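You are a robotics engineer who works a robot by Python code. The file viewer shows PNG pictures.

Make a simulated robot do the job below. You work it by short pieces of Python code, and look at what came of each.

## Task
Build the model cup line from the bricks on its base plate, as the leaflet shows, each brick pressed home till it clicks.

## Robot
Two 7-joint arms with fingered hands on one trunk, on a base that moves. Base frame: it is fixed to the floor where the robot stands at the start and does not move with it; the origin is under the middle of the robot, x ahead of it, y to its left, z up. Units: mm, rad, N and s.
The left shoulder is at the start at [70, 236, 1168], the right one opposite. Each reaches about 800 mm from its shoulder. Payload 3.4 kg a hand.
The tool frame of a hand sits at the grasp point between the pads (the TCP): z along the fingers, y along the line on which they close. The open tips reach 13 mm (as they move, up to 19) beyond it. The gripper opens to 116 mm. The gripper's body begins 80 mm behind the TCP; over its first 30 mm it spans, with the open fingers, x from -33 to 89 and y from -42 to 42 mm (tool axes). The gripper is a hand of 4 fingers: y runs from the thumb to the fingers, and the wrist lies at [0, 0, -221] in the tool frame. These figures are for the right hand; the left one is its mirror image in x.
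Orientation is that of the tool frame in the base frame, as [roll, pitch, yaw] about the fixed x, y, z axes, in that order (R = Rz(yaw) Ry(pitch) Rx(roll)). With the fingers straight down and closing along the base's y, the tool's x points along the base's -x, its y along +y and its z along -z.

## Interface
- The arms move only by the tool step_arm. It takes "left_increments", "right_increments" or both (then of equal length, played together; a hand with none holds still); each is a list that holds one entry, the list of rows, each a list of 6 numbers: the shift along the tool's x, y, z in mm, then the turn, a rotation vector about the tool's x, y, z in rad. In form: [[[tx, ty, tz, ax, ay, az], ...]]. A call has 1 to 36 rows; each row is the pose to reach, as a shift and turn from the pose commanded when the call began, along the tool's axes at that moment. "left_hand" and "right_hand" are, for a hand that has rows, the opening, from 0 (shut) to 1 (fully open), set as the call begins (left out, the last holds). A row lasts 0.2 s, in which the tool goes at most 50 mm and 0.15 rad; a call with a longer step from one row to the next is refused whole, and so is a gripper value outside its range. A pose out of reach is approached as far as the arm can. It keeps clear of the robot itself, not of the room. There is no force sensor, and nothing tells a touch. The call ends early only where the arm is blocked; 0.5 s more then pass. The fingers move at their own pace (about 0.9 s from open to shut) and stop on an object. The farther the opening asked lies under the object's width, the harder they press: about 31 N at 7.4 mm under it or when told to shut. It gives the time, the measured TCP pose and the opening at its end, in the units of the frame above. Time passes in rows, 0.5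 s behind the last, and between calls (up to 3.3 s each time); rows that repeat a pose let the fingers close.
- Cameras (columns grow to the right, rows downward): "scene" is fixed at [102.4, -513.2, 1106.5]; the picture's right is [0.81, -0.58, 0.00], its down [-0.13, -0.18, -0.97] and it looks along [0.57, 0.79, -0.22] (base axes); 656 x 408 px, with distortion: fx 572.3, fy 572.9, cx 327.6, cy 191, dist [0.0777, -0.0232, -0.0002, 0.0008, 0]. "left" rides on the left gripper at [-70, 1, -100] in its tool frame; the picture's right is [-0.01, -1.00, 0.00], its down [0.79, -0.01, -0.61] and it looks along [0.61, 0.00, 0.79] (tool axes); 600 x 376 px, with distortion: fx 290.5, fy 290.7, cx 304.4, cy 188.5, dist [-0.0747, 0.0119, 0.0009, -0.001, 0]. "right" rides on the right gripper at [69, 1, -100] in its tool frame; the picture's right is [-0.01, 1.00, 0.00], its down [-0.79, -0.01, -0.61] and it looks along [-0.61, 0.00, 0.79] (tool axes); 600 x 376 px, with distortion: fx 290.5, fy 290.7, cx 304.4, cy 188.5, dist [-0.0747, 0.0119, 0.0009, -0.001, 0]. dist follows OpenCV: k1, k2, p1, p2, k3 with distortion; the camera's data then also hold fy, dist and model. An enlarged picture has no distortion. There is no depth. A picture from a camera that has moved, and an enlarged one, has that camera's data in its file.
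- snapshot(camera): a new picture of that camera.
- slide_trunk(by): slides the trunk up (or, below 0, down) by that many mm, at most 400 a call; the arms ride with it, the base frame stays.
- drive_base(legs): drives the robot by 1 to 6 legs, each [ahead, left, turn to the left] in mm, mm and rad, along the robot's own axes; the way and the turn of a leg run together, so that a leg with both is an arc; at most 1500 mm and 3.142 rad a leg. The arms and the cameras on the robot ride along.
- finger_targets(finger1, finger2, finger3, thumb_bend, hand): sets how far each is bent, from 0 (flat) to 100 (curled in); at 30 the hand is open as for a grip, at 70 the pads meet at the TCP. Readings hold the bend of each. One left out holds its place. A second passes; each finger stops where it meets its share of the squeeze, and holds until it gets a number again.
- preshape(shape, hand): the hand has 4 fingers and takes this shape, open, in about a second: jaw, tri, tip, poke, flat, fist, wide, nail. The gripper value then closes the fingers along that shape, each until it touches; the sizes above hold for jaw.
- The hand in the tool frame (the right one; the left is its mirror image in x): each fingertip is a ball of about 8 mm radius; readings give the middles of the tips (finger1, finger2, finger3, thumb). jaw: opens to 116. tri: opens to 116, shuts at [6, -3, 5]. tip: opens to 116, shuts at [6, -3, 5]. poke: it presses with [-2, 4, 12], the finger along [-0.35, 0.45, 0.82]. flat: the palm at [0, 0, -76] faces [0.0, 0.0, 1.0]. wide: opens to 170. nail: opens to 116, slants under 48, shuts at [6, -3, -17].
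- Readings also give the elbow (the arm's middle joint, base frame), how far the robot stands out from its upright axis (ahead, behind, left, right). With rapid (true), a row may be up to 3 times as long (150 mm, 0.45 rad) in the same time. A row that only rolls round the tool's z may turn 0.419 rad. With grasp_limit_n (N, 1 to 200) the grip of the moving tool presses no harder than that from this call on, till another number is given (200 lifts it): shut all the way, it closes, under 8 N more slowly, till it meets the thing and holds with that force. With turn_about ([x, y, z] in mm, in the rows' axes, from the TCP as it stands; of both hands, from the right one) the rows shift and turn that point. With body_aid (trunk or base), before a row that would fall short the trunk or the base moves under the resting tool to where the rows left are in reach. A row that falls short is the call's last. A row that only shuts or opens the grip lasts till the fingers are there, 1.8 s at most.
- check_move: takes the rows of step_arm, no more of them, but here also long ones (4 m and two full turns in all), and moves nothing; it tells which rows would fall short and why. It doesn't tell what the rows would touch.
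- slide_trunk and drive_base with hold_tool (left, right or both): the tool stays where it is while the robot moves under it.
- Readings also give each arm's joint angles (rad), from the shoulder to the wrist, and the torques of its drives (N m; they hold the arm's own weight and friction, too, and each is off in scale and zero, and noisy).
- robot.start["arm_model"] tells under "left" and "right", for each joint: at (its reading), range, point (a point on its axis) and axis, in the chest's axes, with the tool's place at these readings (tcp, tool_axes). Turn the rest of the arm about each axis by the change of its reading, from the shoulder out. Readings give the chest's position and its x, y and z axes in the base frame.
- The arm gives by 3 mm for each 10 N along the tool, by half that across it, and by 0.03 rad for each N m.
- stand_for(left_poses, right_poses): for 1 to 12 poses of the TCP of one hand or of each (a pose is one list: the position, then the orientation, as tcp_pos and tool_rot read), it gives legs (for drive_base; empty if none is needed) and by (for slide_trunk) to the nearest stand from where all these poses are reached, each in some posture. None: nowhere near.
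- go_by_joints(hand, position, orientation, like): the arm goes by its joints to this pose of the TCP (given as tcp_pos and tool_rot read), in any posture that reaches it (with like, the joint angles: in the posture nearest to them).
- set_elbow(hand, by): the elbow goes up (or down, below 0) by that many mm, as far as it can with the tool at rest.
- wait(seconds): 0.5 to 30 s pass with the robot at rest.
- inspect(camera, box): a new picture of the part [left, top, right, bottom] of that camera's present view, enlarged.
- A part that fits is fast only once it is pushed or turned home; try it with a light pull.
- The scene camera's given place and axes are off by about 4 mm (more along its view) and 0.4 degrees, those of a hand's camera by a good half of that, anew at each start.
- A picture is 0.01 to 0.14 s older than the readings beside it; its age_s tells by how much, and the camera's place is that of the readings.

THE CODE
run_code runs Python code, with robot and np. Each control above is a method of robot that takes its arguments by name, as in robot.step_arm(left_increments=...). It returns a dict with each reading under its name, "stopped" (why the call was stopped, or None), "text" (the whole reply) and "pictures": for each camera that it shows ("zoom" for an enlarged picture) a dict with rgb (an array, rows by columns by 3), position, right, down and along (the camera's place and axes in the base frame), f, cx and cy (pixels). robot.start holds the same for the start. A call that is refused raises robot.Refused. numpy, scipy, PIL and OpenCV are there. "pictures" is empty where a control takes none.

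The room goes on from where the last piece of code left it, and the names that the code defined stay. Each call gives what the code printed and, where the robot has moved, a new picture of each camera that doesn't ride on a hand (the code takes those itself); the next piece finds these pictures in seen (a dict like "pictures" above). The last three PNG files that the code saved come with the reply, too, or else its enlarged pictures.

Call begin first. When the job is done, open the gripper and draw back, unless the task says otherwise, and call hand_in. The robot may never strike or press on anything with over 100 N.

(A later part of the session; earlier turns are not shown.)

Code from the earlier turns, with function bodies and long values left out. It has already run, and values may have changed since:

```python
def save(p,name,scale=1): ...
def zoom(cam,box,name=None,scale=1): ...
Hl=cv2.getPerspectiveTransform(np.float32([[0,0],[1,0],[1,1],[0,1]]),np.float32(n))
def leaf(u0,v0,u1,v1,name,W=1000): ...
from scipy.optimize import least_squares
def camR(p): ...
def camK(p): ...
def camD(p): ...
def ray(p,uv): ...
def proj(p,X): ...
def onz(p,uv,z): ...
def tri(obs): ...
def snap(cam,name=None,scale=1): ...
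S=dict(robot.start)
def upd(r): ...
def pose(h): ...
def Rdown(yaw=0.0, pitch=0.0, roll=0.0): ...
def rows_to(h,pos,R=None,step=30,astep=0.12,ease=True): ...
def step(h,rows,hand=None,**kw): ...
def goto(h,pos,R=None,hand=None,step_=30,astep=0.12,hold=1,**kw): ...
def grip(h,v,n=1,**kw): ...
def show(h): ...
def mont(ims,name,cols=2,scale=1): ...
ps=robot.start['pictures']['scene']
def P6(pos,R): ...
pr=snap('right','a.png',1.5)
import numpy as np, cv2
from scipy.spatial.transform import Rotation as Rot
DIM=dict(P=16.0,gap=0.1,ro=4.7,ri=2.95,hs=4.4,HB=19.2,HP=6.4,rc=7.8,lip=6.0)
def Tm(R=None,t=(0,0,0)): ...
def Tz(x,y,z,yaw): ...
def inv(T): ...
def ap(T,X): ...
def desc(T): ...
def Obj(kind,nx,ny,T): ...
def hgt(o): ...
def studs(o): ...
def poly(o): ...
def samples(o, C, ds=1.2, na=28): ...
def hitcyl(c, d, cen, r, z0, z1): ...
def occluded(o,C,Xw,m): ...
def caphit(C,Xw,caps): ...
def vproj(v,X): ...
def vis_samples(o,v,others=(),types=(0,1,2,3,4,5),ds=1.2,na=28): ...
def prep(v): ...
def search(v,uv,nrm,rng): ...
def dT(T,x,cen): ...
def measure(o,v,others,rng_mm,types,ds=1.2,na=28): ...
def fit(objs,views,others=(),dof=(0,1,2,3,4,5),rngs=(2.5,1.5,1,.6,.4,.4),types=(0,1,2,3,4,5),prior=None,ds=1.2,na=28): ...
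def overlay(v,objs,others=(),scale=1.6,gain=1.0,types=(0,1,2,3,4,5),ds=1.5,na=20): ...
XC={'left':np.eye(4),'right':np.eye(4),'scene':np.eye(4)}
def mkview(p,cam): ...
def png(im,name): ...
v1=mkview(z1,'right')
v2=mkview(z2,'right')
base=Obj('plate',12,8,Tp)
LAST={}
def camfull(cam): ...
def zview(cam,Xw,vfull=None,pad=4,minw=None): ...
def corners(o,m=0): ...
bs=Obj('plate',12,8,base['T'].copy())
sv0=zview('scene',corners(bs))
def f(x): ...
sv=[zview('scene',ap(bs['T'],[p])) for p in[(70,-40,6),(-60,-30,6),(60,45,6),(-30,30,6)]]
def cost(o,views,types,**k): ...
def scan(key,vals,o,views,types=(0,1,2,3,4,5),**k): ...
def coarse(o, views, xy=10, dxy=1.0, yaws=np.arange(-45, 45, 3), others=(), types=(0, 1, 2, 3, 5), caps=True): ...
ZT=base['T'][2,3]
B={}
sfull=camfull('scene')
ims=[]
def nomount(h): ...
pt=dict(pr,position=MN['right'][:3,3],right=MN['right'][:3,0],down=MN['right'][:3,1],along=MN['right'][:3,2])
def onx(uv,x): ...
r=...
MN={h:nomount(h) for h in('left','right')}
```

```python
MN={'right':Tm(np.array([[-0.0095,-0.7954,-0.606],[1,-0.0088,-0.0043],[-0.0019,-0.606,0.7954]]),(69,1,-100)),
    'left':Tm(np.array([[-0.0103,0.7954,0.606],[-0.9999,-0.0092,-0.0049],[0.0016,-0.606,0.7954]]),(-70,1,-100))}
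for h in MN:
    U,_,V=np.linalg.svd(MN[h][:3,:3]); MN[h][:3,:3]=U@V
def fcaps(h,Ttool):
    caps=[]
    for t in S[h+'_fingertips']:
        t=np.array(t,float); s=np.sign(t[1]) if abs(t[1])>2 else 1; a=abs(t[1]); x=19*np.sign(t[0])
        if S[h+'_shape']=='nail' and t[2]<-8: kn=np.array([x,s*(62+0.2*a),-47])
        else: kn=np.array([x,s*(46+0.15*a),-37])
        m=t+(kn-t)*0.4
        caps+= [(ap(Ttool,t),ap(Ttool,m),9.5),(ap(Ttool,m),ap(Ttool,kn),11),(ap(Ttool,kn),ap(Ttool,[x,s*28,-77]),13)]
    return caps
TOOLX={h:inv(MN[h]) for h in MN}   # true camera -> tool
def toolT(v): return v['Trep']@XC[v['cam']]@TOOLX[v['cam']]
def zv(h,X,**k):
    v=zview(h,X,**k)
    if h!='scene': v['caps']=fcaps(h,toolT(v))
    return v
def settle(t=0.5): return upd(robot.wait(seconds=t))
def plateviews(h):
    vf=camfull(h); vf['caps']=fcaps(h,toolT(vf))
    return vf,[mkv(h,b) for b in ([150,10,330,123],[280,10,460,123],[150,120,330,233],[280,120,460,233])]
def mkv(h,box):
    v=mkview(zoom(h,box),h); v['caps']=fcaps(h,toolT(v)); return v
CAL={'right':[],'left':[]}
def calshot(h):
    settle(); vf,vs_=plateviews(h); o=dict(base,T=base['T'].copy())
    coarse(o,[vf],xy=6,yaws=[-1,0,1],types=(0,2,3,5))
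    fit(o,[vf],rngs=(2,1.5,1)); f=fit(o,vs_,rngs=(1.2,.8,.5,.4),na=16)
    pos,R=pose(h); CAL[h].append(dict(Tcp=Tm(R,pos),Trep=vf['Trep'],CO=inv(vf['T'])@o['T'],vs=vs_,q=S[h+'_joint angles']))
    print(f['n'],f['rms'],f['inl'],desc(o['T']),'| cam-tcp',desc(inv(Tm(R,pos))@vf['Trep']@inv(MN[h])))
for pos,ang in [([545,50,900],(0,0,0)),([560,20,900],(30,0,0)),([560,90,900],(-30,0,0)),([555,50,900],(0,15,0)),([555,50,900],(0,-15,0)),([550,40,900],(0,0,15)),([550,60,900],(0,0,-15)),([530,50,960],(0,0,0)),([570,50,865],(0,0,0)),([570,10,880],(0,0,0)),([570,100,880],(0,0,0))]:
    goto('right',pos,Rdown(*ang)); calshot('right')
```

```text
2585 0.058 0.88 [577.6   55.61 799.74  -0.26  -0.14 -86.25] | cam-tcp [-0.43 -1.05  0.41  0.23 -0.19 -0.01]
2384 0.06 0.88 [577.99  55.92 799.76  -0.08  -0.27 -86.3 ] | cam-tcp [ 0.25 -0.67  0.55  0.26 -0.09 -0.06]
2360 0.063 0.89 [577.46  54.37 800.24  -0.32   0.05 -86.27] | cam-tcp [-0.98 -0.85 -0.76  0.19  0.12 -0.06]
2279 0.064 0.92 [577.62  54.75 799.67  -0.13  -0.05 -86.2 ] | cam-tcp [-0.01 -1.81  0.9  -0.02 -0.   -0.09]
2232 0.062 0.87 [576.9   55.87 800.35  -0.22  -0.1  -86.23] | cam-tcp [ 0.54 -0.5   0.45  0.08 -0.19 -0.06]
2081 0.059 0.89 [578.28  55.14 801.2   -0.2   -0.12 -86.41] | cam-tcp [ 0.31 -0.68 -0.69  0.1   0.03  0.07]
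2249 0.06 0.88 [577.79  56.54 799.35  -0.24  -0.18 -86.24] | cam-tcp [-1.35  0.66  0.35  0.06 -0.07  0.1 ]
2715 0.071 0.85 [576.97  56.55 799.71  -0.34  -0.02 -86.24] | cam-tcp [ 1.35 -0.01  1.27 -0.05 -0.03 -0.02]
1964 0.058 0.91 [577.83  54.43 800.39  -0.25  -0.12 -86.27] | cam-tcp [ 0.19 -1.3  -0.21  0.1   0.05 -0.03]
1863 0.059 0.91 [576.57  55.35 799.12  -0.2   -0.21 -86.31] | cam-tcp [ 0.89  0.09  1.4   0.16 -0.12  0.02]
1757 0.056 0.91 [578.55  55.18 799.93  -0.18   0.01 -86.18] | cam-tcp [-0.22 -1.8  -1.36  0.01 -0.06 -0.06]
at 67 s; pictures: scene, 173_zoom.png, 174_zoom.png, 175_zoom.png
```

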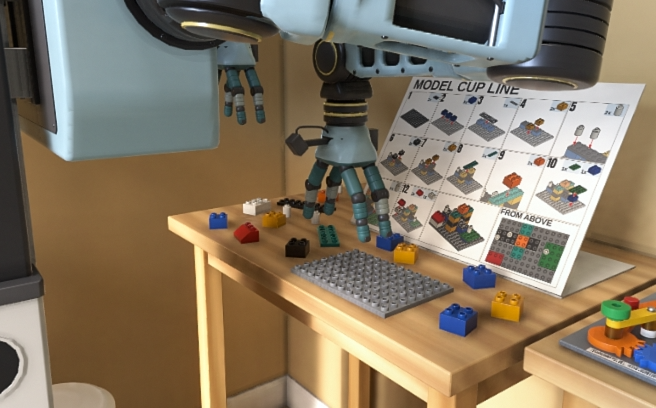

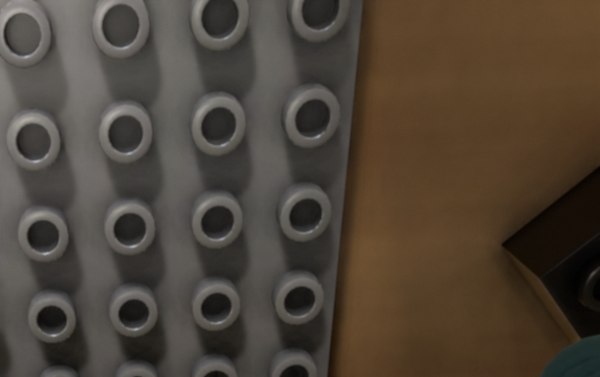

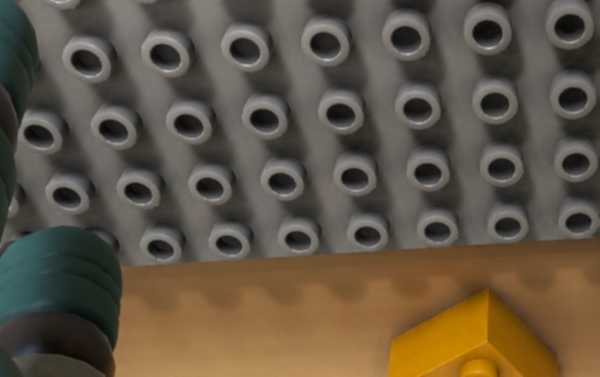

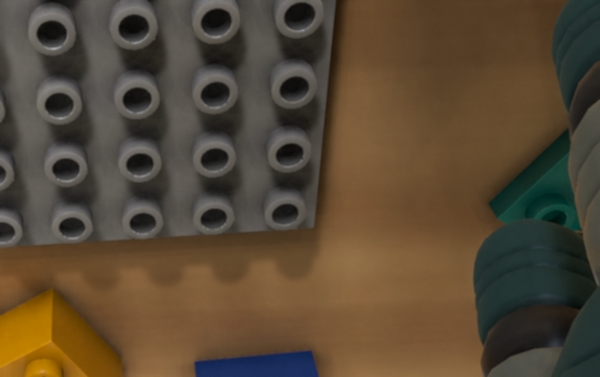

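```python
def X6(x): return Tm(Rot.from_rotvec(x[3:6]).as_matrix(),x[:3])
def V6(T): return np.r_[T[:3,3],Rot.from_matrix(T[:3,:3]).as_rotvec()]
def handeye(h,use,scale=False,fixP=None):
    def res(x):
        X=X6(x[:6]); Tp=Tz(*x[6:10]) if fixP is None else fixP; out=[]
        for c in CAL[h]:
            CO=c['CO'].copy(); CO[:3,3]*=(1+x[10]) if scale else 1
            Ttool=Tp@inv(CO)@inv(X)@inv(MN[h])
            for u in use:
                Tm_=c['Tcp'] if u=='tcp' else c['Trep']@inv(MN[h])
                e=V6(inv(Tm_)@Ttool); out.append(e/np.array([.6,.6,.6,.0015,.0015,.0015]))
        return np.r_[np.concatenate(out),x[:3]/2.5,x[3:6]/.005,x[10]/.05]
    s=least_squares(res,np.r_[np.zeros(6),577.5,55.5,800,-86.25,0],x_scale=[1,1,1,.01,.01,.01,1,1,1,1,.01])
    e=s.fun[:-7].reshape(-1,6)*np.array([.6,.6,.6,.0015*57.3,.0015*57.3,.0015*57.3])
    sd=np.sqrt(np.diag(np.linalg.pinv(s.jac.T@s.jac)))
    print(use,'X',desc(X6(s.x)),'plate',s.x[6:10],'scale %.4f'%s.x[10],'rms',e.std(0),'sd',sd[[0,1,2,6,7,8]],'%.4f'%sd[10])
    return s.x
for use in(['tcp'],['cam'],['tcp','cam']):
    handeye('right',use,True); x=handeye('right',use)
```

```text
['tcp'] X [ 0.25 -2.04 -1.98 -0.27  0.07 -0.05] plate [576.55  56.83 799.18 -86.19] scale 0.0089 rms [0.66 0.37 0.63 0.06 0.09 0.04] sd [0.76 0.89 1.14 0.72 0.71 1.24] 0.0052
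['tcp'] X [ 0.27 -1.59 -0.86 -0.27  0.07 -0.05] plate [576.76  56.81 800.32 -86.19] scale 0.0000 rms [0.63 0.45 0.71 0.06 0.09 0.04] sd [0.76 0.85 0.94 0.71 0.71 1.05] 0.0500
['cam'] X [ 0.76 -1.15 -1.3  -0.22  0.01  0.21] plate [576.41  56.33 801.31 -86.43] scale -0.0033 rms [0.54 0.59 0.46 0.07 0.06 0.05] sd [0.76 0.89 1.14 0.72 0.71 1.24] 0.0052
['cam'] X [ 0.75 -1.31 -1.71 -0.22  0.01  0.21] plate [576.33  56.34 800.9  -86.43] scale 0.0000 rms [0.54 0.59 0.46 0.07 0.06 0.05] sd [0.76 0.85 0.93 0.71 0.71 1.05] 0.0500
['tcp', 'cam'] X [ 0.54 -1.69 -1.82 -0.25  0.04  0.08] plate [576.37  56.6  800.19 -86.32] scale 0.0035 rms [0.61 0.64 0.59 0.08 0.08 0.05] sd [0.56 0.65 0.85 0.52 0.51 0.9 ] 0.0037
['tcp', 'cam'] X [ 0.55 -1.51 -1.34 -0.25  0.04  0.08] plate [576.47  56.6  800.62 -86.32] scale 0.0000 rms [0.61 0.65 0.6  0.08 0.08 0.05] sd [0.56 0.63 0.69 0.51 0.51 0.78] 0.0500
at 67 s; pictures: none, as the robot has not moved
```

```python
XC['right']=X6(x[:6]); TP=Tz(576.5,56.6,800.4,-86.32); base['T']=TP.copy()
XC['scene']=inv(sv0['Trep'])@TP@inv(bs['T'])@sv0['Trep']
BUILT=[base]
import glob,os
def locate(h,views,group=None,extra=(),rngs=(2.5,1.5,1,.6,.4),verbose=False):
    """fit the built model in these views (same camera pose), then put the views' camera where the model stays fixed"""
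    group=group or BUILT; cp=[dict(o,T=o['T'].copy()) for o in group]
    f=fit(cp,views,others=extra,rngs=rngs,na=16,ds=1.5,prior=[3,3,3,.02,.02,.02])
    D=group[0]['T']@inv(cp[0]['T'])
    for v in views:
        v['T']=D@v['T']
        if v.get('caps'): v['caps']=[(ap(D,p),ap(D,q),r) for p,q,r in v['caps']]
    if verbose: print('locate',f)
    return views[0]['T']@TOOLX[h] if h!='scene' else D,f
def quick(h):
    vs_=[mkv(h,b) for b in ([150,10,330,123],[150,120,330,233],[250,60,430,173])]
    return locate(h,vs_)
goto('right',[570,60,870],Rdown()); settle()
Tprev,f=quick('right'); print(desc(Tprev),f)
for d in [(0,0,0),(.3,0,0),(.3,0,0),(.3,0,0),(-.3,0,0),(-.3,0,0),(-1,0,0),(0,.3,0),(0,.3,0),(0,1,0),(0,-.3,0),(0,-.3,0),(0,-1,0),(0,0,1),(0,0,1),(0,0,10),(0,0,-1),(0,0,-11)]:
    step('right',[list(d)+[0,0,0]]*3); T,f=quick('right'); print(d,desc(inv(Tprev)@T),S['right_tcp_pos'],T[:3,3]); Tprev=T
png(np.zeros((8,8,3),np.uint8),'a.png')
```

```text
[ 568.89   59.58  871.64 -179.95   -0.03  179.83] {'n': 1506, 'rms': 0.058, 'inl': 0.9, 'sd': array([0.03, 0.02, 0.06, 0.05, 0.06, 0.02]), 'd': array([ 0.36, -0.21,  0.3 , -0.07, -0.  ,  0.08])}
(0, 0, 0) [ 0.04  0.02 -0.   -0.01 -0.   -0.01] [569.9, 58.8, 871.5] [568.85  59.59 871.64]
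(0.3, 0, 0) [-0.01 -0.02  0.   -0.    0.    0.01] [569.9, 58.8, 871.5] [568.87  59.57 871.64]
(0.3, 0, 0) [ 1.08 -0.25  0.4   0.02  0.    0.01] [568.6, 58.8, 871.1] [567.78  59.33 871.24]
(0.3, 0, 0) [ 0.42  0.6  -0.66  0.   -0.01 -0.  ] [569.7, 58.9, 872.8] [567.37  59.92 871.9 ]
(-0.3, 0, 0) [ 0.01  0.    0.03 -0.    0.01 -0.  ] [569.7, 58.9, 872.8] [567.35  59.93 871.87]
(-0.3, 0, 0) [-0.01 -0.03  0.01  0.   -0.    0.  ] [569.7, 58.9, 872.8] [567.36  59.9  871.86]
(-1, 0, 0) [-1.22 -0.59 -0.69 -0.02  0.    0.  ] [569.3, 58.8, 873.4] [568.57  59.31 872.55]
(0, 0.3, 0) [-0.11  0.13  0.43  0.01  0.   -0.01] [569.3, 59.0, 873.0] [568.68  59.43 872.12]
(0, 0.3, 0) [-0.   -0.01 -0.01 -0.   -0.   -0.  ] [569.3, 59.0, 873.0] [568.68  59.42 872.14]
(0, 1, 0) [-0.39  1.42 -0.22  0.    0.   -0.01] [570.0, 60.2, 871.8] [569.07  60.84 872.35]
(0, -0.3, 0) [-0.1  -0.05 -0.06 -0.    0.    0.01] [570.1, 60.2, 871.9] [569.17  60.8  872.41]
(0, -0.3, 0) [ 0.21 -0.75  0.34 -0.01 -0.    0.  ] [571.2, 59.4, 872.5] [568.96  60.05 872.07]
(0, -1, 0) [ 0.03 -0.08  0.05  0.01  0.    0.  ] [571.2, 59.3, 872.5] [568.93  59.97 872.02]
(0, 0, 1) [ 0.22 -0.85  0.38 -0.01  0.    0.  ] [571.5, 58.1, 871.7] [568.7   59.12 871.65]
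(0, 0, 1) [-0.72  0.18  1.74  0.02  0.03  0.  ] [572.0, 59.2, 870.6] [569.43  59.3  869.91]
(0, 0, 10) [ 0.35 -0.83  9.33  0.03 -0.    0.01] [571.0, 57.6, 860.5] [569.07  58.47 860.58]
(0, 0, -1) [-0.22 -0.09 -0.48 -0.03 -0.02 -0.02] [570.8, 58.4, 859.8] [569.29  58.37 861.06]
(0, 0, -11) [  0.99  -0.31 -10.33  -0.03  -0.03   0.01] [569.2, 57.6, 870.8] [568.3   58.08 871.39]
at 81 s; pictures: scene, a.png
```

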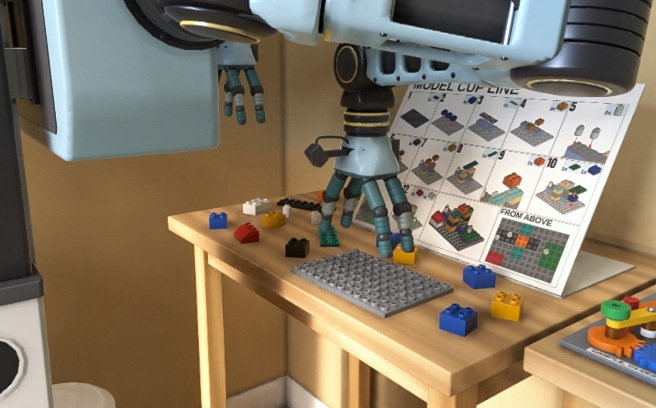

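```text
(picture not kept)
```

```python
ZT=800.4
goto('right',[560,40,940],Rdown()); settle()
def vonz(v,uv,z):
    uv=np.array(uv,float).reshape(-1,1,2); K=np.array([[v['f'][0],0,v['c'][0]],[0,v['f'][1],v['c'][1]],[0,0,1]])
    n=cv2.undistortPoints(uv,K,v['D'] if v['D'] is not None else np.zeros(5))[:,0]; d=np.c_[n,np.ones(len(n))]@v['T'][:3,:3].T; o=v['T'][:3,3]
    return o+d*((z-o[2])/d[:,2])[:,None]
lf=camfull('left'); rf=camfull('right'); sf=camfull('scene')
spec={'yelA':('brick',2,2,(336,140)),'white':('brick',3,2,(485,167)),'r1':('round',1,1,(396,209)),'r2':('round',1,1,(307,231)),'blkpl':('plate',8,2,(447,272)),'orange':('brick',2,2,(466,343)),'yelD':('brick',2,2,(349,364)),'blkB':('brick',2,2,(355,410)),'green':('plate',3,4,(445,390)),'r3':('round',1,1,(516,391)),'blkA':('brick',2,2,(70,66))}
ims=[]
for k,(kind,nx,ny,px) in spec.items():
    o=B[k]=Obj(kind,nx,ny,np.eye(4)); c=vonz(lf,np.array(px)/1.5,ZT+hgt(o))[0]; o['T']=Tz(c[0],c[1],ZT,0); v=zv('left',corners(o,6))
    yaws=[0] if kind=='round' else (np.arange(-45,45,3) if nx==ny else np.arange(-90,90,3))
    s=coarse(o,[v],xy=7,yaws=yaws); f=fit(o,[v],dof=(0,1) if kind=='round' else (0,1,5),rngs=(1.5,1,.6,.5)); print(k,s,f['inl'],desc(o['T'])); ims.append(overlay(v,o,scale=.6,gain=1.3))
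mont(ims,'a.png',4)
ims=[]
for k,(kind,nx,ny,px) in {'blueA':('brick',2,2,(218,215)),'red':('slope',3,2,(247,228)),'teal':('plate',6,2,(328,235)),'blueB':('brick',2,2,(390,236)),'yelB':('brick',2,2,(406,248)),'blueD':('brick',2,2,(459,313)),'yelC':('brick',2,2,(508,299)),'blueC':('brick',2,2,(479,270))}.items():
    o=B[k]=Obj(kind,nx,ny,np.eye(4)); c=vonz(sf,px,ZT+hgt(o))[0]; o['T']=Tz(c[0],c[1],ZT,0); v=zv('scene',corners(o,6))
    yaws=np.arange(-130,-50,3) if kind=='slope' else (np.arange(-45,45,3) if nx==ny else np.arange(-90,90,3))
    s=coarse(o,[v],xy=20,yaws=yaws); f=fit(o,[v],dof=(0,1,5),rngs=(1.5,1,.6,.5)); print(k,s,f['inl'],desc(o['T'])); ims.append(overlay(v,o,scale=.6,gain=1.3))
mont(ims,'b.png',3)
# leaflet
d=lambda u,v_: sf['T'][:3,:3]@(Hl@[u,v_,1]); o_=sf['T'][:3,3]; s=(ZT+3-o_[2])/d(1,1)[2]
LEAF=np.array([o_+s*d(*q) for q in[(0,0),(1,0),(1,1),(0,1)]]); print(LEAF)
```

```text
yelA 0.89 0.86 [602.73 365.78 800.4    0.     0.    26.91]
white 0.92 0.88 [622.21 466.49 800.4    0.     0.    20.22]
r1 0.89 0.79 [652.56 402.85 800.4    0.     0.     0.  ]
r2 0.87 0.84 [672.49 334.2  800.4    0.     0.     0.  ]
blkpl 0.82 0.64 [718.46 436.3  800.4    0.     0.   -68.03]
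orange 0.92 0.76 [787.01 454.79 800.4    0.     0.    12.3 ]
yelD 0.91 0.66 [815.4  343.65 800.4    0.     0.    32.98]
blkB 0.88 0.55 [889.05 338.31 800.4    0.     0.    10.73]
green 0.86 0.65 [871.17 434.15 800.4    0.     0.    59.47]
r3 0.9 0.78 [854.59 506.71 800.4    0.     0.     0.  ]
blkA 0.87 0.75 [552.49 207.6  800.4    0.     0.   -45.65]
blueA 0.89 0.8 [519.73 416.76 800.4    0.     0.   -27.09]
red 0.79 0.71 [ 527.33  323.65  800.4     0.      0.   -101.75]
teal 0.7 0.88 [643.55 247.48 800.4    0.     0.    58.81]
blueB 0.75 0.81 [698.03 149.56 800.4    0.     0.     6.94]
yelB 0.89 0.84 [678.88  90.61 800.4    0.     0.    34.52]
blueD 0.97 0.95 [ 572.81 -108.47  800.4     0.      0.     16.07]
yelC 0.9 0.84 [ 649.23 -116.7   800.4     0.      0.     27.24]
blueC 0.85 0.87 [694.8  -35.33 800.4    0.     0.   -21.32]
[[ 876.31  297.26 1066.32]
 [ 894.94 -119.56 1065.17]
 [ 748.01 -122.78  803.4 ]
 [ 729.37  294.05  804.56]]
at 83 s; pictures: scene, a.png, b.png
```

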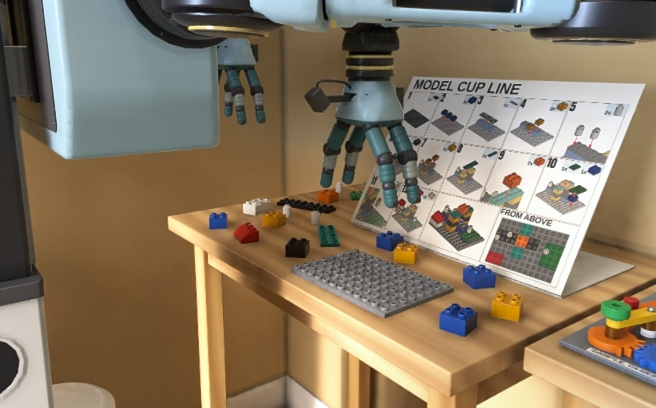

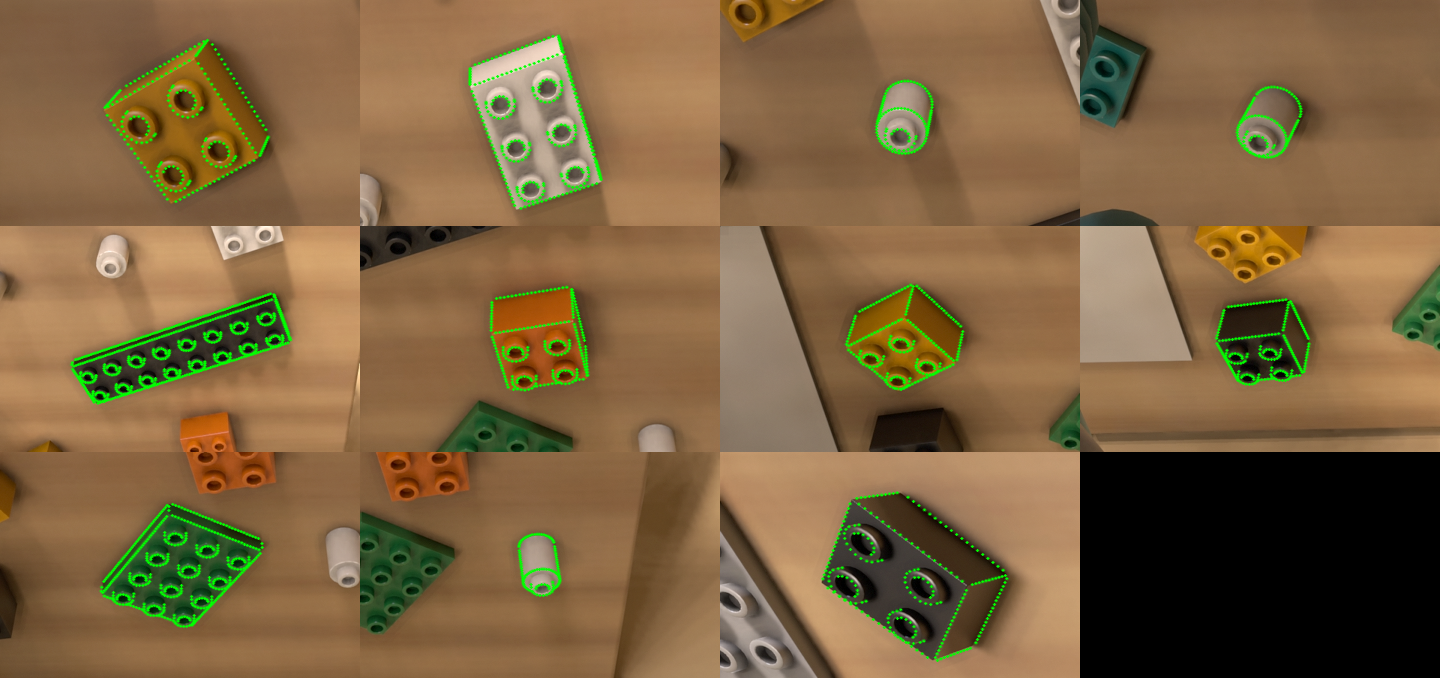

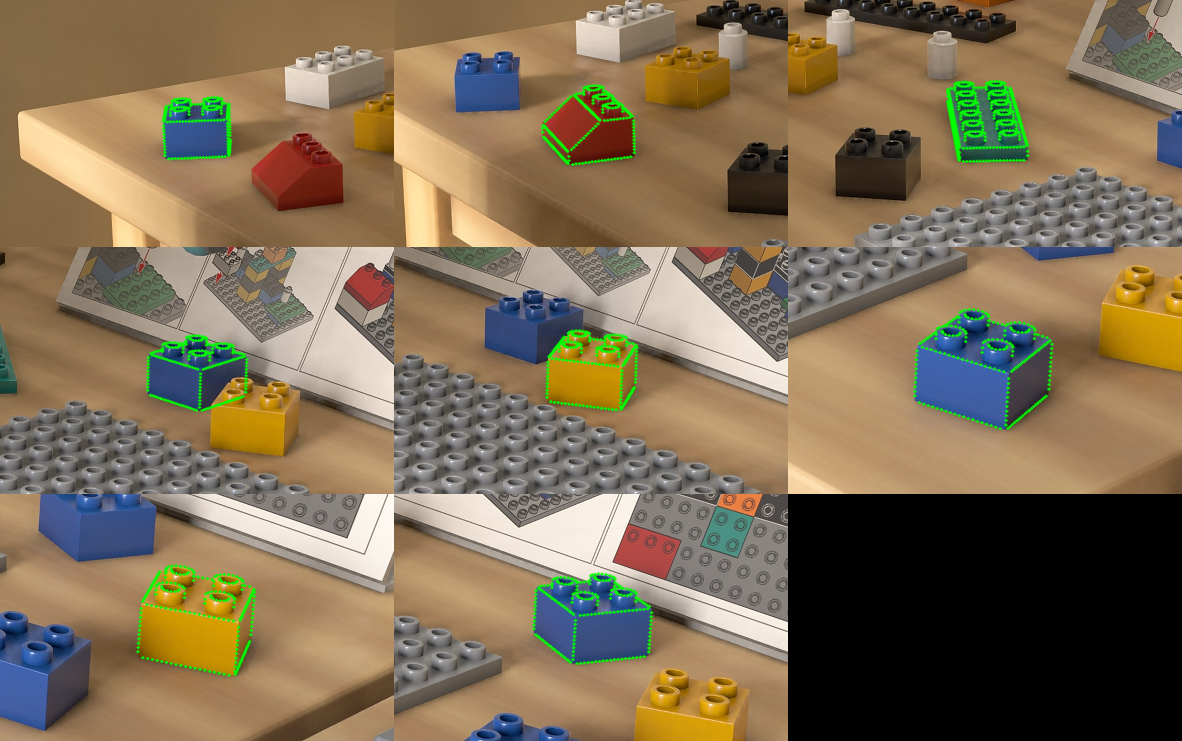

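```python
def sdf_cyl(p,cen,r,z0,z1):
    a=np.linalg.norm(p[:,None,:2]-cen[None],axis=2).min(1)-r; b=np.maximum(z0-p[:,2],p[:,2]-z1)
    return np.hypot(np.maximum(a,0),np.maximum(b,0))+np.minimum(np.maximum(a,b),0)
def sdf(o,Pw):
    p=ap(inv(o['T']),Pw); h=hgt(o); d=sdf_cyl(p,studs(o),4.7,h,h+4.2)
    if o['kind']=='round': return np.minimum(d,sdf_cyl(p,studs(o),7.8,0,h))
    q=abs(p-[0,0,h/2])-[o['nx']*8-.2,o['ny']*8-.2,h/2]
    return np.minimum(d,np.linalg.norm(np.maximum(q,0),axis=1)+np.minimum(q.max(1),0))
def sdf_leaf(Pw):
    o=LEAF[3];u=LEAF[2]-o;v=LEAF[0]-o;lu=np.linalg.norm(u);lv=np.linalg.norm(v);u=u/lu;v=v/lv
    a=np.clip((Pw-o)@u,-2,lu+2);b=np.clip((Pw-o)@v,0,lv+2); return np.linalg.norm(Pw-o-a[:,None]*u-b[:,None]*v,axis=1)-2
def handspheres(h,wN,wF=None):
    sx=1 if h=='right' else -1; out=[]; wF=wN if wF is None else wF
    for x,w in((19*sx,wN),(-19*sx,wF)):
        for s in(1,-1):
            a=w/2+8; t=np.array([x,s*a,4.8]); kn=np.array([x,s*(46+0.15*a),-37]); b=np.array([x,s*28,-77])
            for f in np.linspace(0,1,10): out.append(np.r_[t+(kn-t)*f,8+4*f])
            for f in np.linspace(0,1,6): out.append(np.r_[kn+(b-kn)*f,13])
    for z in(-90,-105,-120):
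        for x in(-20,0,20):
            for y in(-29,0,29): out.append([x,y,z,14])
    for z in np.arange(-135,-260,-15): out.append([0,0,z,42])
    out+=[[sx*72,y,z,19] for y in(-10,10) for z in(-102,-115)]+[[-sx*35,y,-115,14] for y in(-20,0,20)]
    return np.array(out,float)
def clear(h,T,wN,wF=None,skip=(),top=3):
    sp=handspheres(h,wN,wF); Pw=ap(T,sp[:,:3]); res={'leaf':(sdf_leaf(Pw)-sp[:,3]).min(),'table':(Pw[:,2]-ZT-sp[:,3]).min()}
    for k,o in list(B.items())+[('base',base)]:
        if k not in skip: res[k]=(sdf(o,Pw)-sp[:,3]).min()
    return [(k,round(float(res[k]),1)) for k in sorted(res,key=res.get)[:top]]
def handyaw(h,T):
    d=-T[:3,0]*(1 if h=='right' else -1); return float(np.degrees(np.arctan2(d[1],d[0])))
def Rh(h,yaw,pitch=0,roll=0): return Rdown(yaw+(0 if h=='right' else 180),pitch,roll)
def grasp_T(h,To,yaw,xo,hz,off=(0,0)):
    """tool pose for look direction near yaw (deg), snapped to the part's axes; xo: +19 near pair, -19 far pair, 0 both; hz: ball centre over the part's bottom"""
    oy=np.degrees(np.arctan2(To[1,0],To[0,0])); y=oy+90*np.round((yaw-oy)/90); R=Rh(h,y); sx=1 if h=='right' else -1
    return Tm(R,ap(To,[off[0],off[1],hz])-R@np.array([sx*xo,0,4.6]))
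def up(T,dz): return Tm(None,(0,0,dz))@T
def slot(c0,r0,nx,ny,z,yaw=0):
    # columns c0.., rows r0.. (row 0 at the back); nx, ny counted along columns and rows
    return TP@Tz((c0+nx/2-6)*16,(4-r0-ny/2)*16,6.4+z,yaw)
def relmove(h,Tnow,Tgoal,hand=None,step_=25,hold=2,astep=0.1,**kw):
    v=V6(inv(Tnow)@Tgoal); n=max(1,int(np.ceil(max(np.linalg.norm(v[:3])/step_,np.linalg.norm(v[3:])/astep))))
    rows=[list(map(float,v*(k+1)/n)) for k in range(n)]
    return step(h,rows+[rows[-1]]*hold,hand,**kw)
def gotoT(h,T,hand=None,**k): return goto(h,T[:3,3],T[:3,:3],hand,**k)
def others(k): return [o for n,o in B.items() if n!=k]+[base]
def see(h,k,xy=5,yaws=(-6,-3,0,3,6),dof=(0,1,2,5),co=True,m=5):
    """fit loose part k in a zoom of camera h; returns view, fit"""
    o=B[k]; camfull(h); v=zv(h,corners(o,m))
    if o['kind']=='round': yaws=[0]; dof=[d for d in dof if d!=5]
    if co: coarse(o,[v],xy=xy,yaws=yaws,others=others(k))
    f=fit(o,[v],others=others(k),dof=dof,rngs=(1.5,1,.6,.4,.4),prior=[5,5,1.5,.1,.1,.2])
    return v,f
for yw in(16,106): print(yw,clear('right',grasp_T('right',B['blueD']['T'],yw,19,14.5),46,skip=['blueD']))
Tg=grasp_T('right',B['blueD']['T'],106,19,14.5)
gotoT('right',up(Tg,110),hand=48/116); gotoT('right',up(Tg,40)); show('right'); print(S['right_joint angles'])
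v,f=see('right','blueD'); print(f,desc(B['blueD']['T']))
png(overlay(v,B['blueD']),'a.png'); png(LAST['right']['im'],'b.png')
```

```text
16 [('table', 6.3), ('yelC', 9.1), ('base', 22.3)]
106 [('table', 6.3), ('yelC', 14.8), ('base', 18.1)]
right [568.1, -91.4, 859.7] [-3.141, 0.0, -1.286] w 48.4 bend [54.0, 54.0, 54.0, 53.0] tips [[18.6, 31.9, 2.7], [-19.1, 31.6, 3.8], [-19.7, -30.8, 4.2], [19.1, -31.8, 4.9]]
[1.314, 1.203, -1.644, 2.337, 1.283, -1.412, -2.269]
{'n': 222, 'rms': 0.054, 'inl': 0.76, 'sd': array([0.04, 0.09, 0.24, 0.  , 0.  , 0.19]), 'd': array([ 0.64, -0.12,  0.8 ,  0.  ,  0.  , -0.  ])} [ 573.46 -109.59  801.2     0.      0.     16.06]
at 88 s; pictures: scene, a.png, b.png
```

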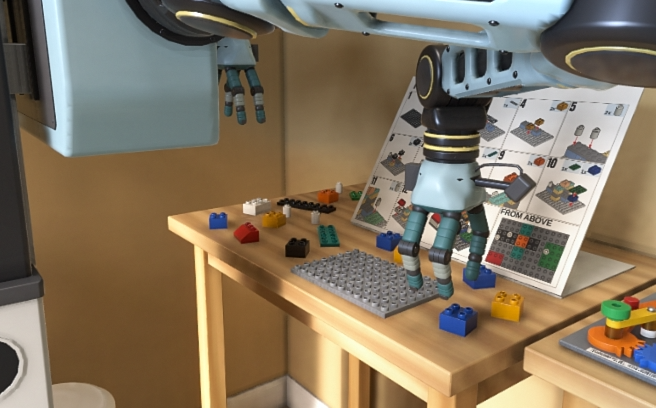

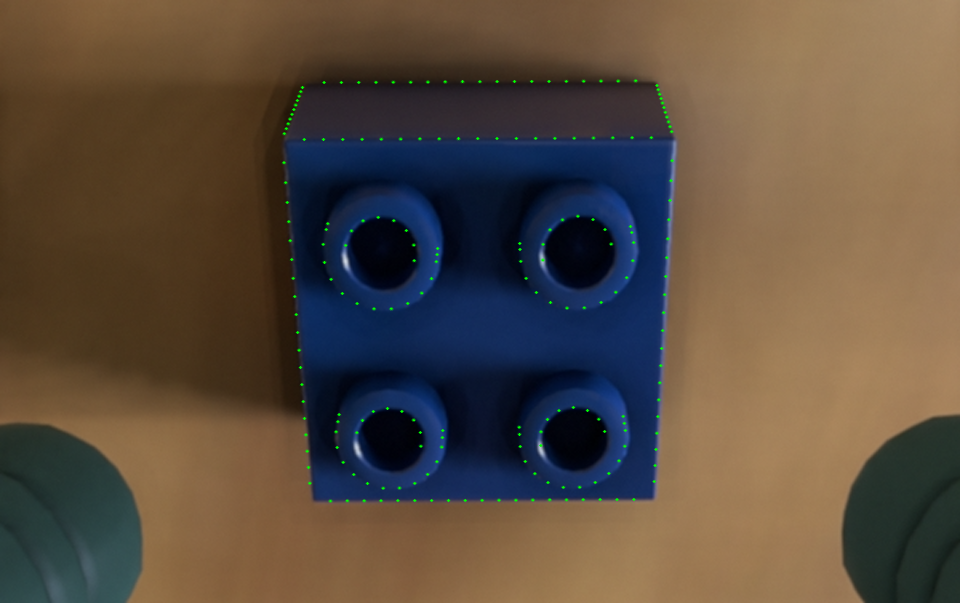

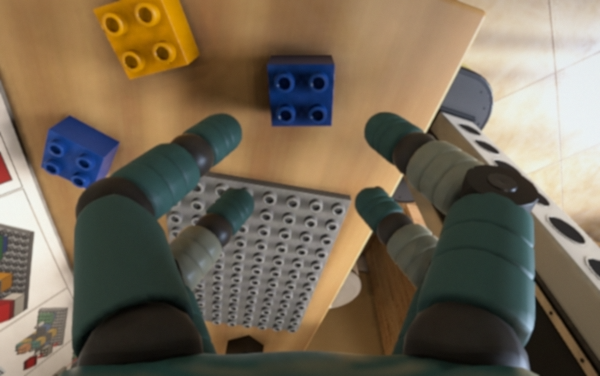

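```python
h='right';k='blueD'
vp=mkv(h,[170,170,360,290]); vb=zv(h,corners(B[k],5))
T,f=locate(h,[vp,vb]); print(desc(T),f)
for ty in[(0,1,2,3,4,5),(2,3,4),(0,1,5)]:
    o=dict(B[k]); print(fit(o,[vb],dof=(0,1,2,5),types=ty,rngs=(1.5,1,.6,.4,.4))['rms'],desc(o['T']))
    o=dict(B[k]); print(fit(o,[vb],types=ty,rngs=(1.5,1,.6,.4,.4))['rms'],desc(o['T']))
v,f=see(h,k); Tg=grasp_T(h,B[k]['T'],106,19,14.5)
relmove(h,toolT(v),up(Tg,14)); v,f=see(h,k); Tg=grasp_T(h,B[k]['T'],106,19,14.5); print(desc(inv(toolT(v))@Tg))
relmove(h,toolT(v),Tg); v,f=see(h,k); Tg=grasp_T(h,B[k]['T'],106,19,14.5); print(desc(inv(toolT(v))@Tg),f)
v=zv(h,corners(B[k],22)); png(overlay(v,B[k]),'a.png'); camfull('scene'); png(overlay(zv('scene',corners(B[k],20)),[]),'b.png')
```

```text
[567.09 -90.71 860.46 179.97   0.16 -73.65] {'n': 795, 'rms': 0.08, 'inl': 0.86, 'sd': array([0.05, 0.14, 0.11, 0.07, 0.08, 0.05]), 'd': array([ 0.34, -1.31,  1.13,  0.12, -0.06, -0.01])}
0.053 [ 573.16 -108.26  800.42    0.      0.     16.11]
0.06 [ 573.56 -108.24  800.68   -0.14   -1.42   15.75]
0.065 [ 573.17 -110.07  800.56    0.      0.     16.03]
0.064 [ 573.77 -111.88  799.62   -8.45    0.4    16.05]
0.033 [ 573.18 -108.25  800.39    0.      0.     16.11]
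0.028 [ 572.98 -108.3   800.36   -0.04    0.65   16.26]
[-0.46 -0.83 13.29  0.25  0.31 -0.31]
[ 0.53 -0.38 -0.97 -0.09 -0.17  0.18] {'n': 229, 'rms': 0.058, 'inl': 0.9, 'sd': array([0.04, 0.09, 0.18, 0.  , 0.  , 0.19]), 'd': array([-0.09,  0.39, -0.6 ,  0.  ,  0.  , -0.07])}
at 90 s; pictures: scene, a.png, b.png
```

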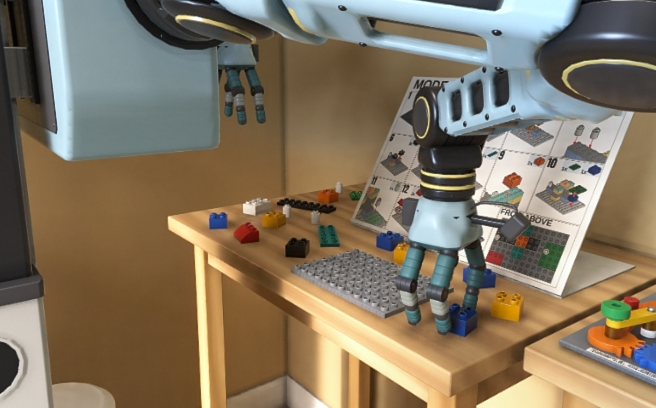

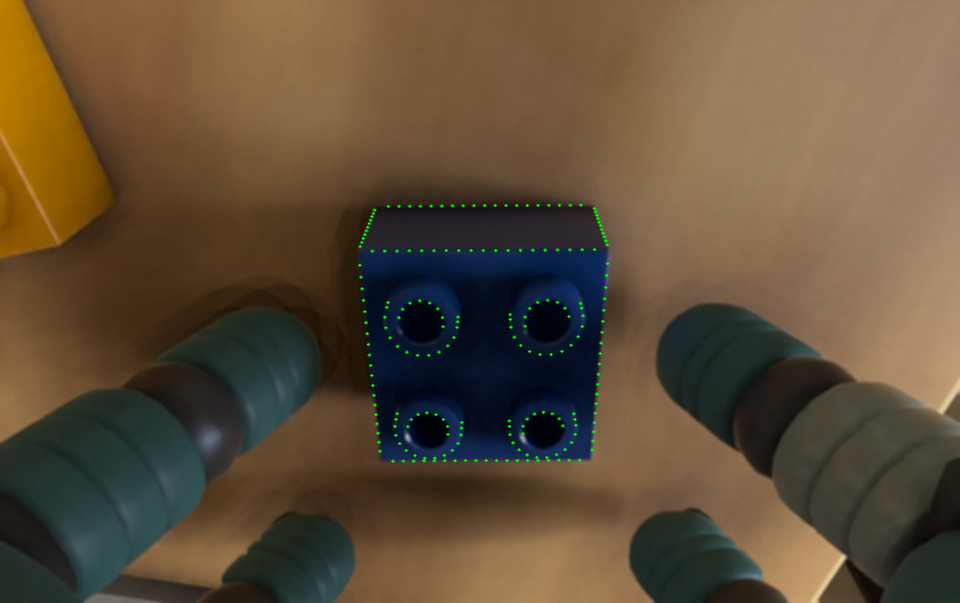

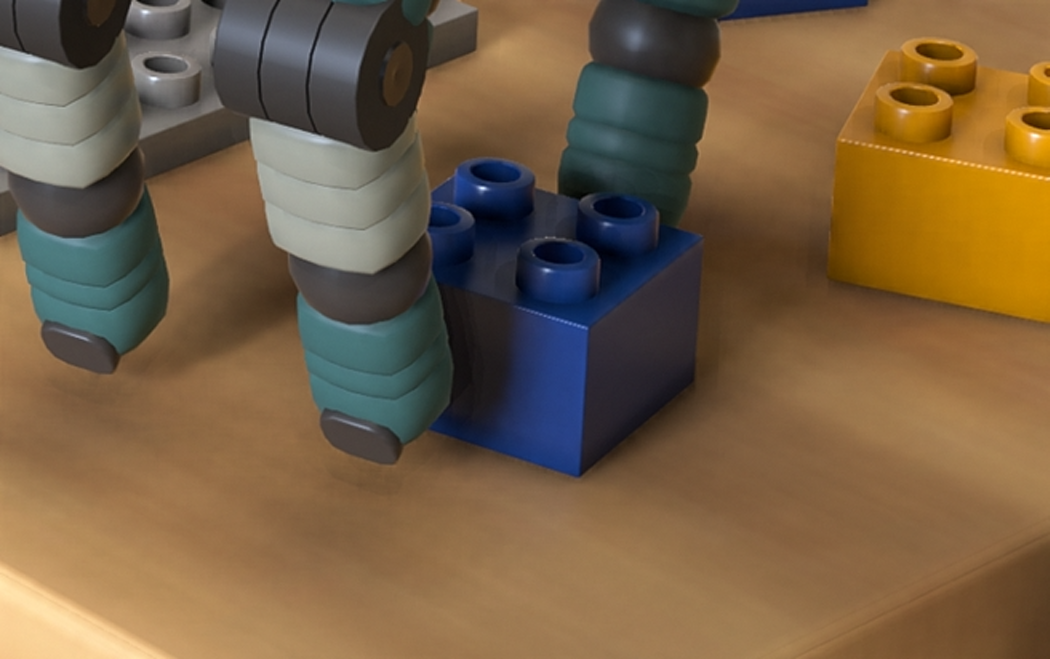

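```python
step(h,[[0.3,-0.3,-1.8,0,0,0]]*2)
v,f=see(h,k); print('before',desc(inv(toolT(v))@B[k]['T']))
grip(h,34/116); grip(h,18/116,n=2); show(h)
def inhand(h,k,G0,rngs=(2.5,1.5,1,.6,.4,.4),prior=(3,3,3,.08,.08,.08),m=5):
    vf=camfull(h); o=B[k]; o['T']=toolT(vf)@G0; v=zv(h,corners(o,m))
    f=fit(o,[v],rngs=rngs,prior=prior,ds=0.8); return inv(toolT(v))@o['T'],v,f
G=inv(toolT(v))@B[k]['T']
G,v,f=inhand(h,k,G); print('closed',desc(G),f)
step(h,[[0,0,-z,0,0,0] for z in(4,10,20,35,50,50)]); show(h)
G,v,f=inhand(h,k,G); print('lifted',desc(G),f)
png(overlay(v,B[k]),'a.png'); camfull('scene'); png(overlay(zv('scene',corners(B[k],20)),B[k]),'b.png')
```

```text
before [  18.85   -0.5    19.66 -179.79    0.02  -89.86]
right [567.9, -89.2, 820.4] [-3.141, -0.008, -1.283] w 23.9 bend [61.0, 73.0, 73.0, 61.0] tips [[18.9, 20.4, 4.1], [-18.9, 4.3, -0.7], [-18.9, -5.5, -1.4], [18.9, -20.0, 3.4]]
closed [  18.86    0.62   19.11 -179.43    1.3   -89.71] {'n': 248, 'rms': 0.049, 'inl': 0.9, 'sd': array([0.04, 0.08, 0.17, 0.22, 0.37, 0.19]), 'd': array([-1.45, -0.55,  0.54,  0.7 , -1.13, -0.14])}
right [567.7, -90.3, 872.8] [-3.139, -0.008, -1.283] w 23.9 bend [61.0, 73.0, 72.0, 61.0] tips [[18.9, 20.4, 4.1], [-19.3, 4.3, -1.0], [-19.2, -7.0, 0.4], [18.9, -20.0, 3.4]]
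lifted [  18.88    0.69   19.2  -179.24    0.99  -89.77] {'n': 248, 'rms': 0.051, 'inl': 0.9, 'sd': array([0.04, 0.08, 0.16, 0.22, 0.35, 0.19]), 'd': array([ 0.05, -0.08, -0.09,  0.1 ,  0.35,  0.06])}
at 95 s; pictures: scene, a.png, b.png
```

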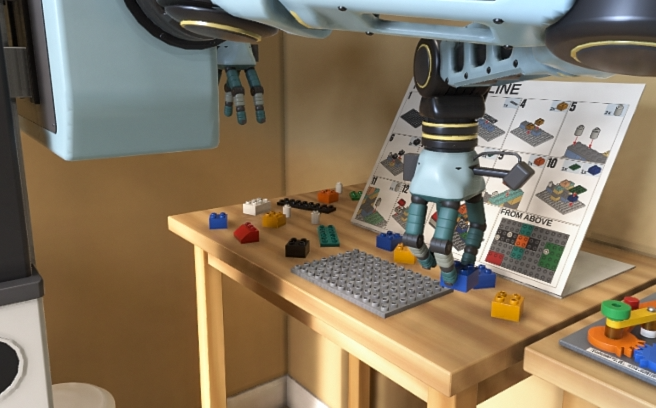

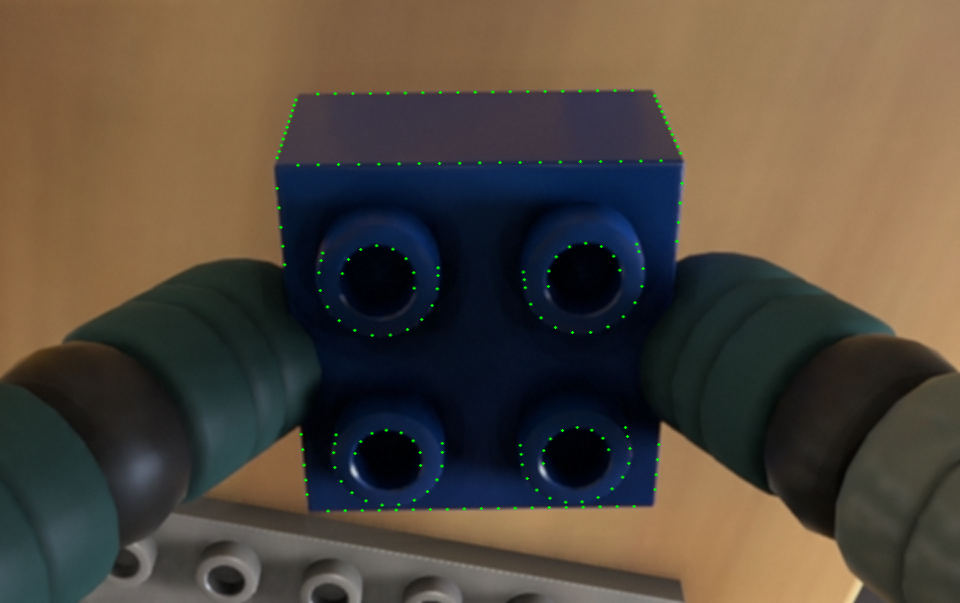

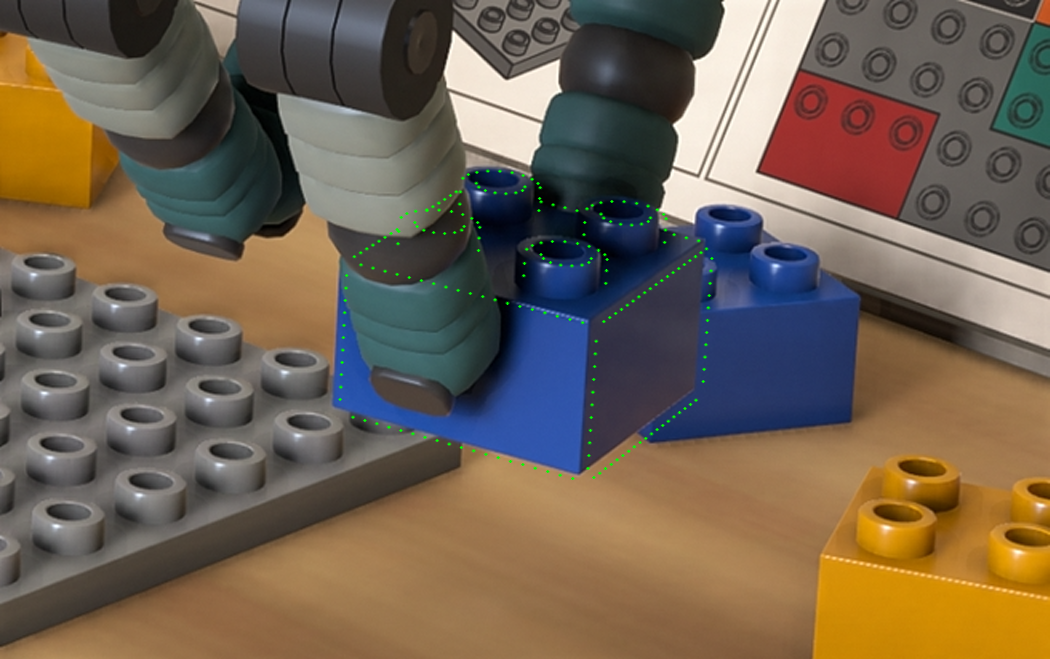

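```python
def nearest_sym(o,Ts,Tnow):
    n=4 if (o['nx']==o['ny']) else (1 if o['kind']=='slope' else 2)
    if o['kind']=='round':
        r=inv(Ts)@Tnow; return Ts@Tz(0,0,0,np.degrees(np.arctan2(r[1,0],r[0,0])))
    c=[Ts@Tz(0,0,0,360/n*i) for i in range(n)]
    return min(c,key=lambda T:np.linalg.norm(V6(inv(T)@Tnow)[3:]))
BOX=[[200,0,400,125],[200,110,400,235],[40,0,240,125],[360,0,560,125]]
HG={}
def rel(h,k,Ts,pr=True,prior=(3,3,3,.08,.08,.08)):
    o=B[k]; G,v,f=inhand(h,k,HG[k],prior=prior); HG[k]=G
    vs_=[mkv(h,b) for b in BOX]; o['m']=1.5
    Tt,f2=locate(h,vs_+[v],extra=[o]); o['T']=Tt@G
    Ts=nearest_sym(o,Ts,o['T']); E=inv(Tz(*Ts[:3,3],-86.32))@o['T']@inv(Tm(Ts[:3,:3]))@Tz(0,0,0,-86.32)
    if pr: print('err(col,back,up,tilts,yaw)',desc(E),'inhand',desc(G)[:5],'q',f['inl'],f2['inl'],f2['n'])
    return dict(Tt=Tt,Ts=Ts,E=desc(E),v=v,vs=vs_,G=G,f=f,f2=f2)
def align(h,k,r,dz,tilt=1.0,gain=1.0,**kw):
    # bring the held part to dz above its seat
    To=r['Tt']@r['G']; goal=up(r['Ts'],dz); w=Rot.from_matrix(goal[:3,:3]@To[:3,:3].T).as_rotvec(); w[:2]*=tilt
    d=goal[:3,3]-To[:3,3]; d[:2]*=gain
    return relmove(h,r['Tt'],dT(r['Tt'],np.r_[d,w],To[:3,3]),**kw)
def looks(h,k,r=None,m=22):
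    camfull('scene'); a=zv('scene',corners(B[k],m)); ims=[overlay(a,[],scale=1,gain=1.2)]
    if r: ims+=[overlay(r['v'],B[k],scale=1,gain=1.3),overlay(r['vs'][0],BUILT,[B[k]],scale=1,gain=1.3),overlay(r['vs'][1],BUILT,[B[k]],scale=1,gain=1.3)]
    mont(ims,'a.png')
HG[k]=G; Ts=slot(6,2,2,2,0); Tn=nearest_sym(B[k],Ts,B[k]['T']); Tt=Tn@inv(G); print(handyaw(h,Tt),clear(h,Tt,32,4,skip=[k]))
gotoT(h,up(Tt,45)); gotoT(h,up(Tt,14)); r=rel(h,k,Ts)
align(h,k,r,8); r=rel(h,k,Ts); looks(h,k,r)
```

```text
93.91463047400092 [('base', 1.5), ('table', 12.1), ('yelB', 32.2)]
err(col,back,up,tilts,yaw) [ 0.26 -0.55 14.83 -0.08  0.37 -0.57] inhand [  19.12    0.58   18.77 -179.27    1.1 ] q 0.91 0.9 932
err(col,back,up,tilts,yaw) [-0.24  0.03  8.3   0.09 -0.45  0.05] inhand [  19.      0.56   19.07 -179.35    1.2 ] q 0.9 0.9 869
at 98 s; pictures: scene, a.png
```

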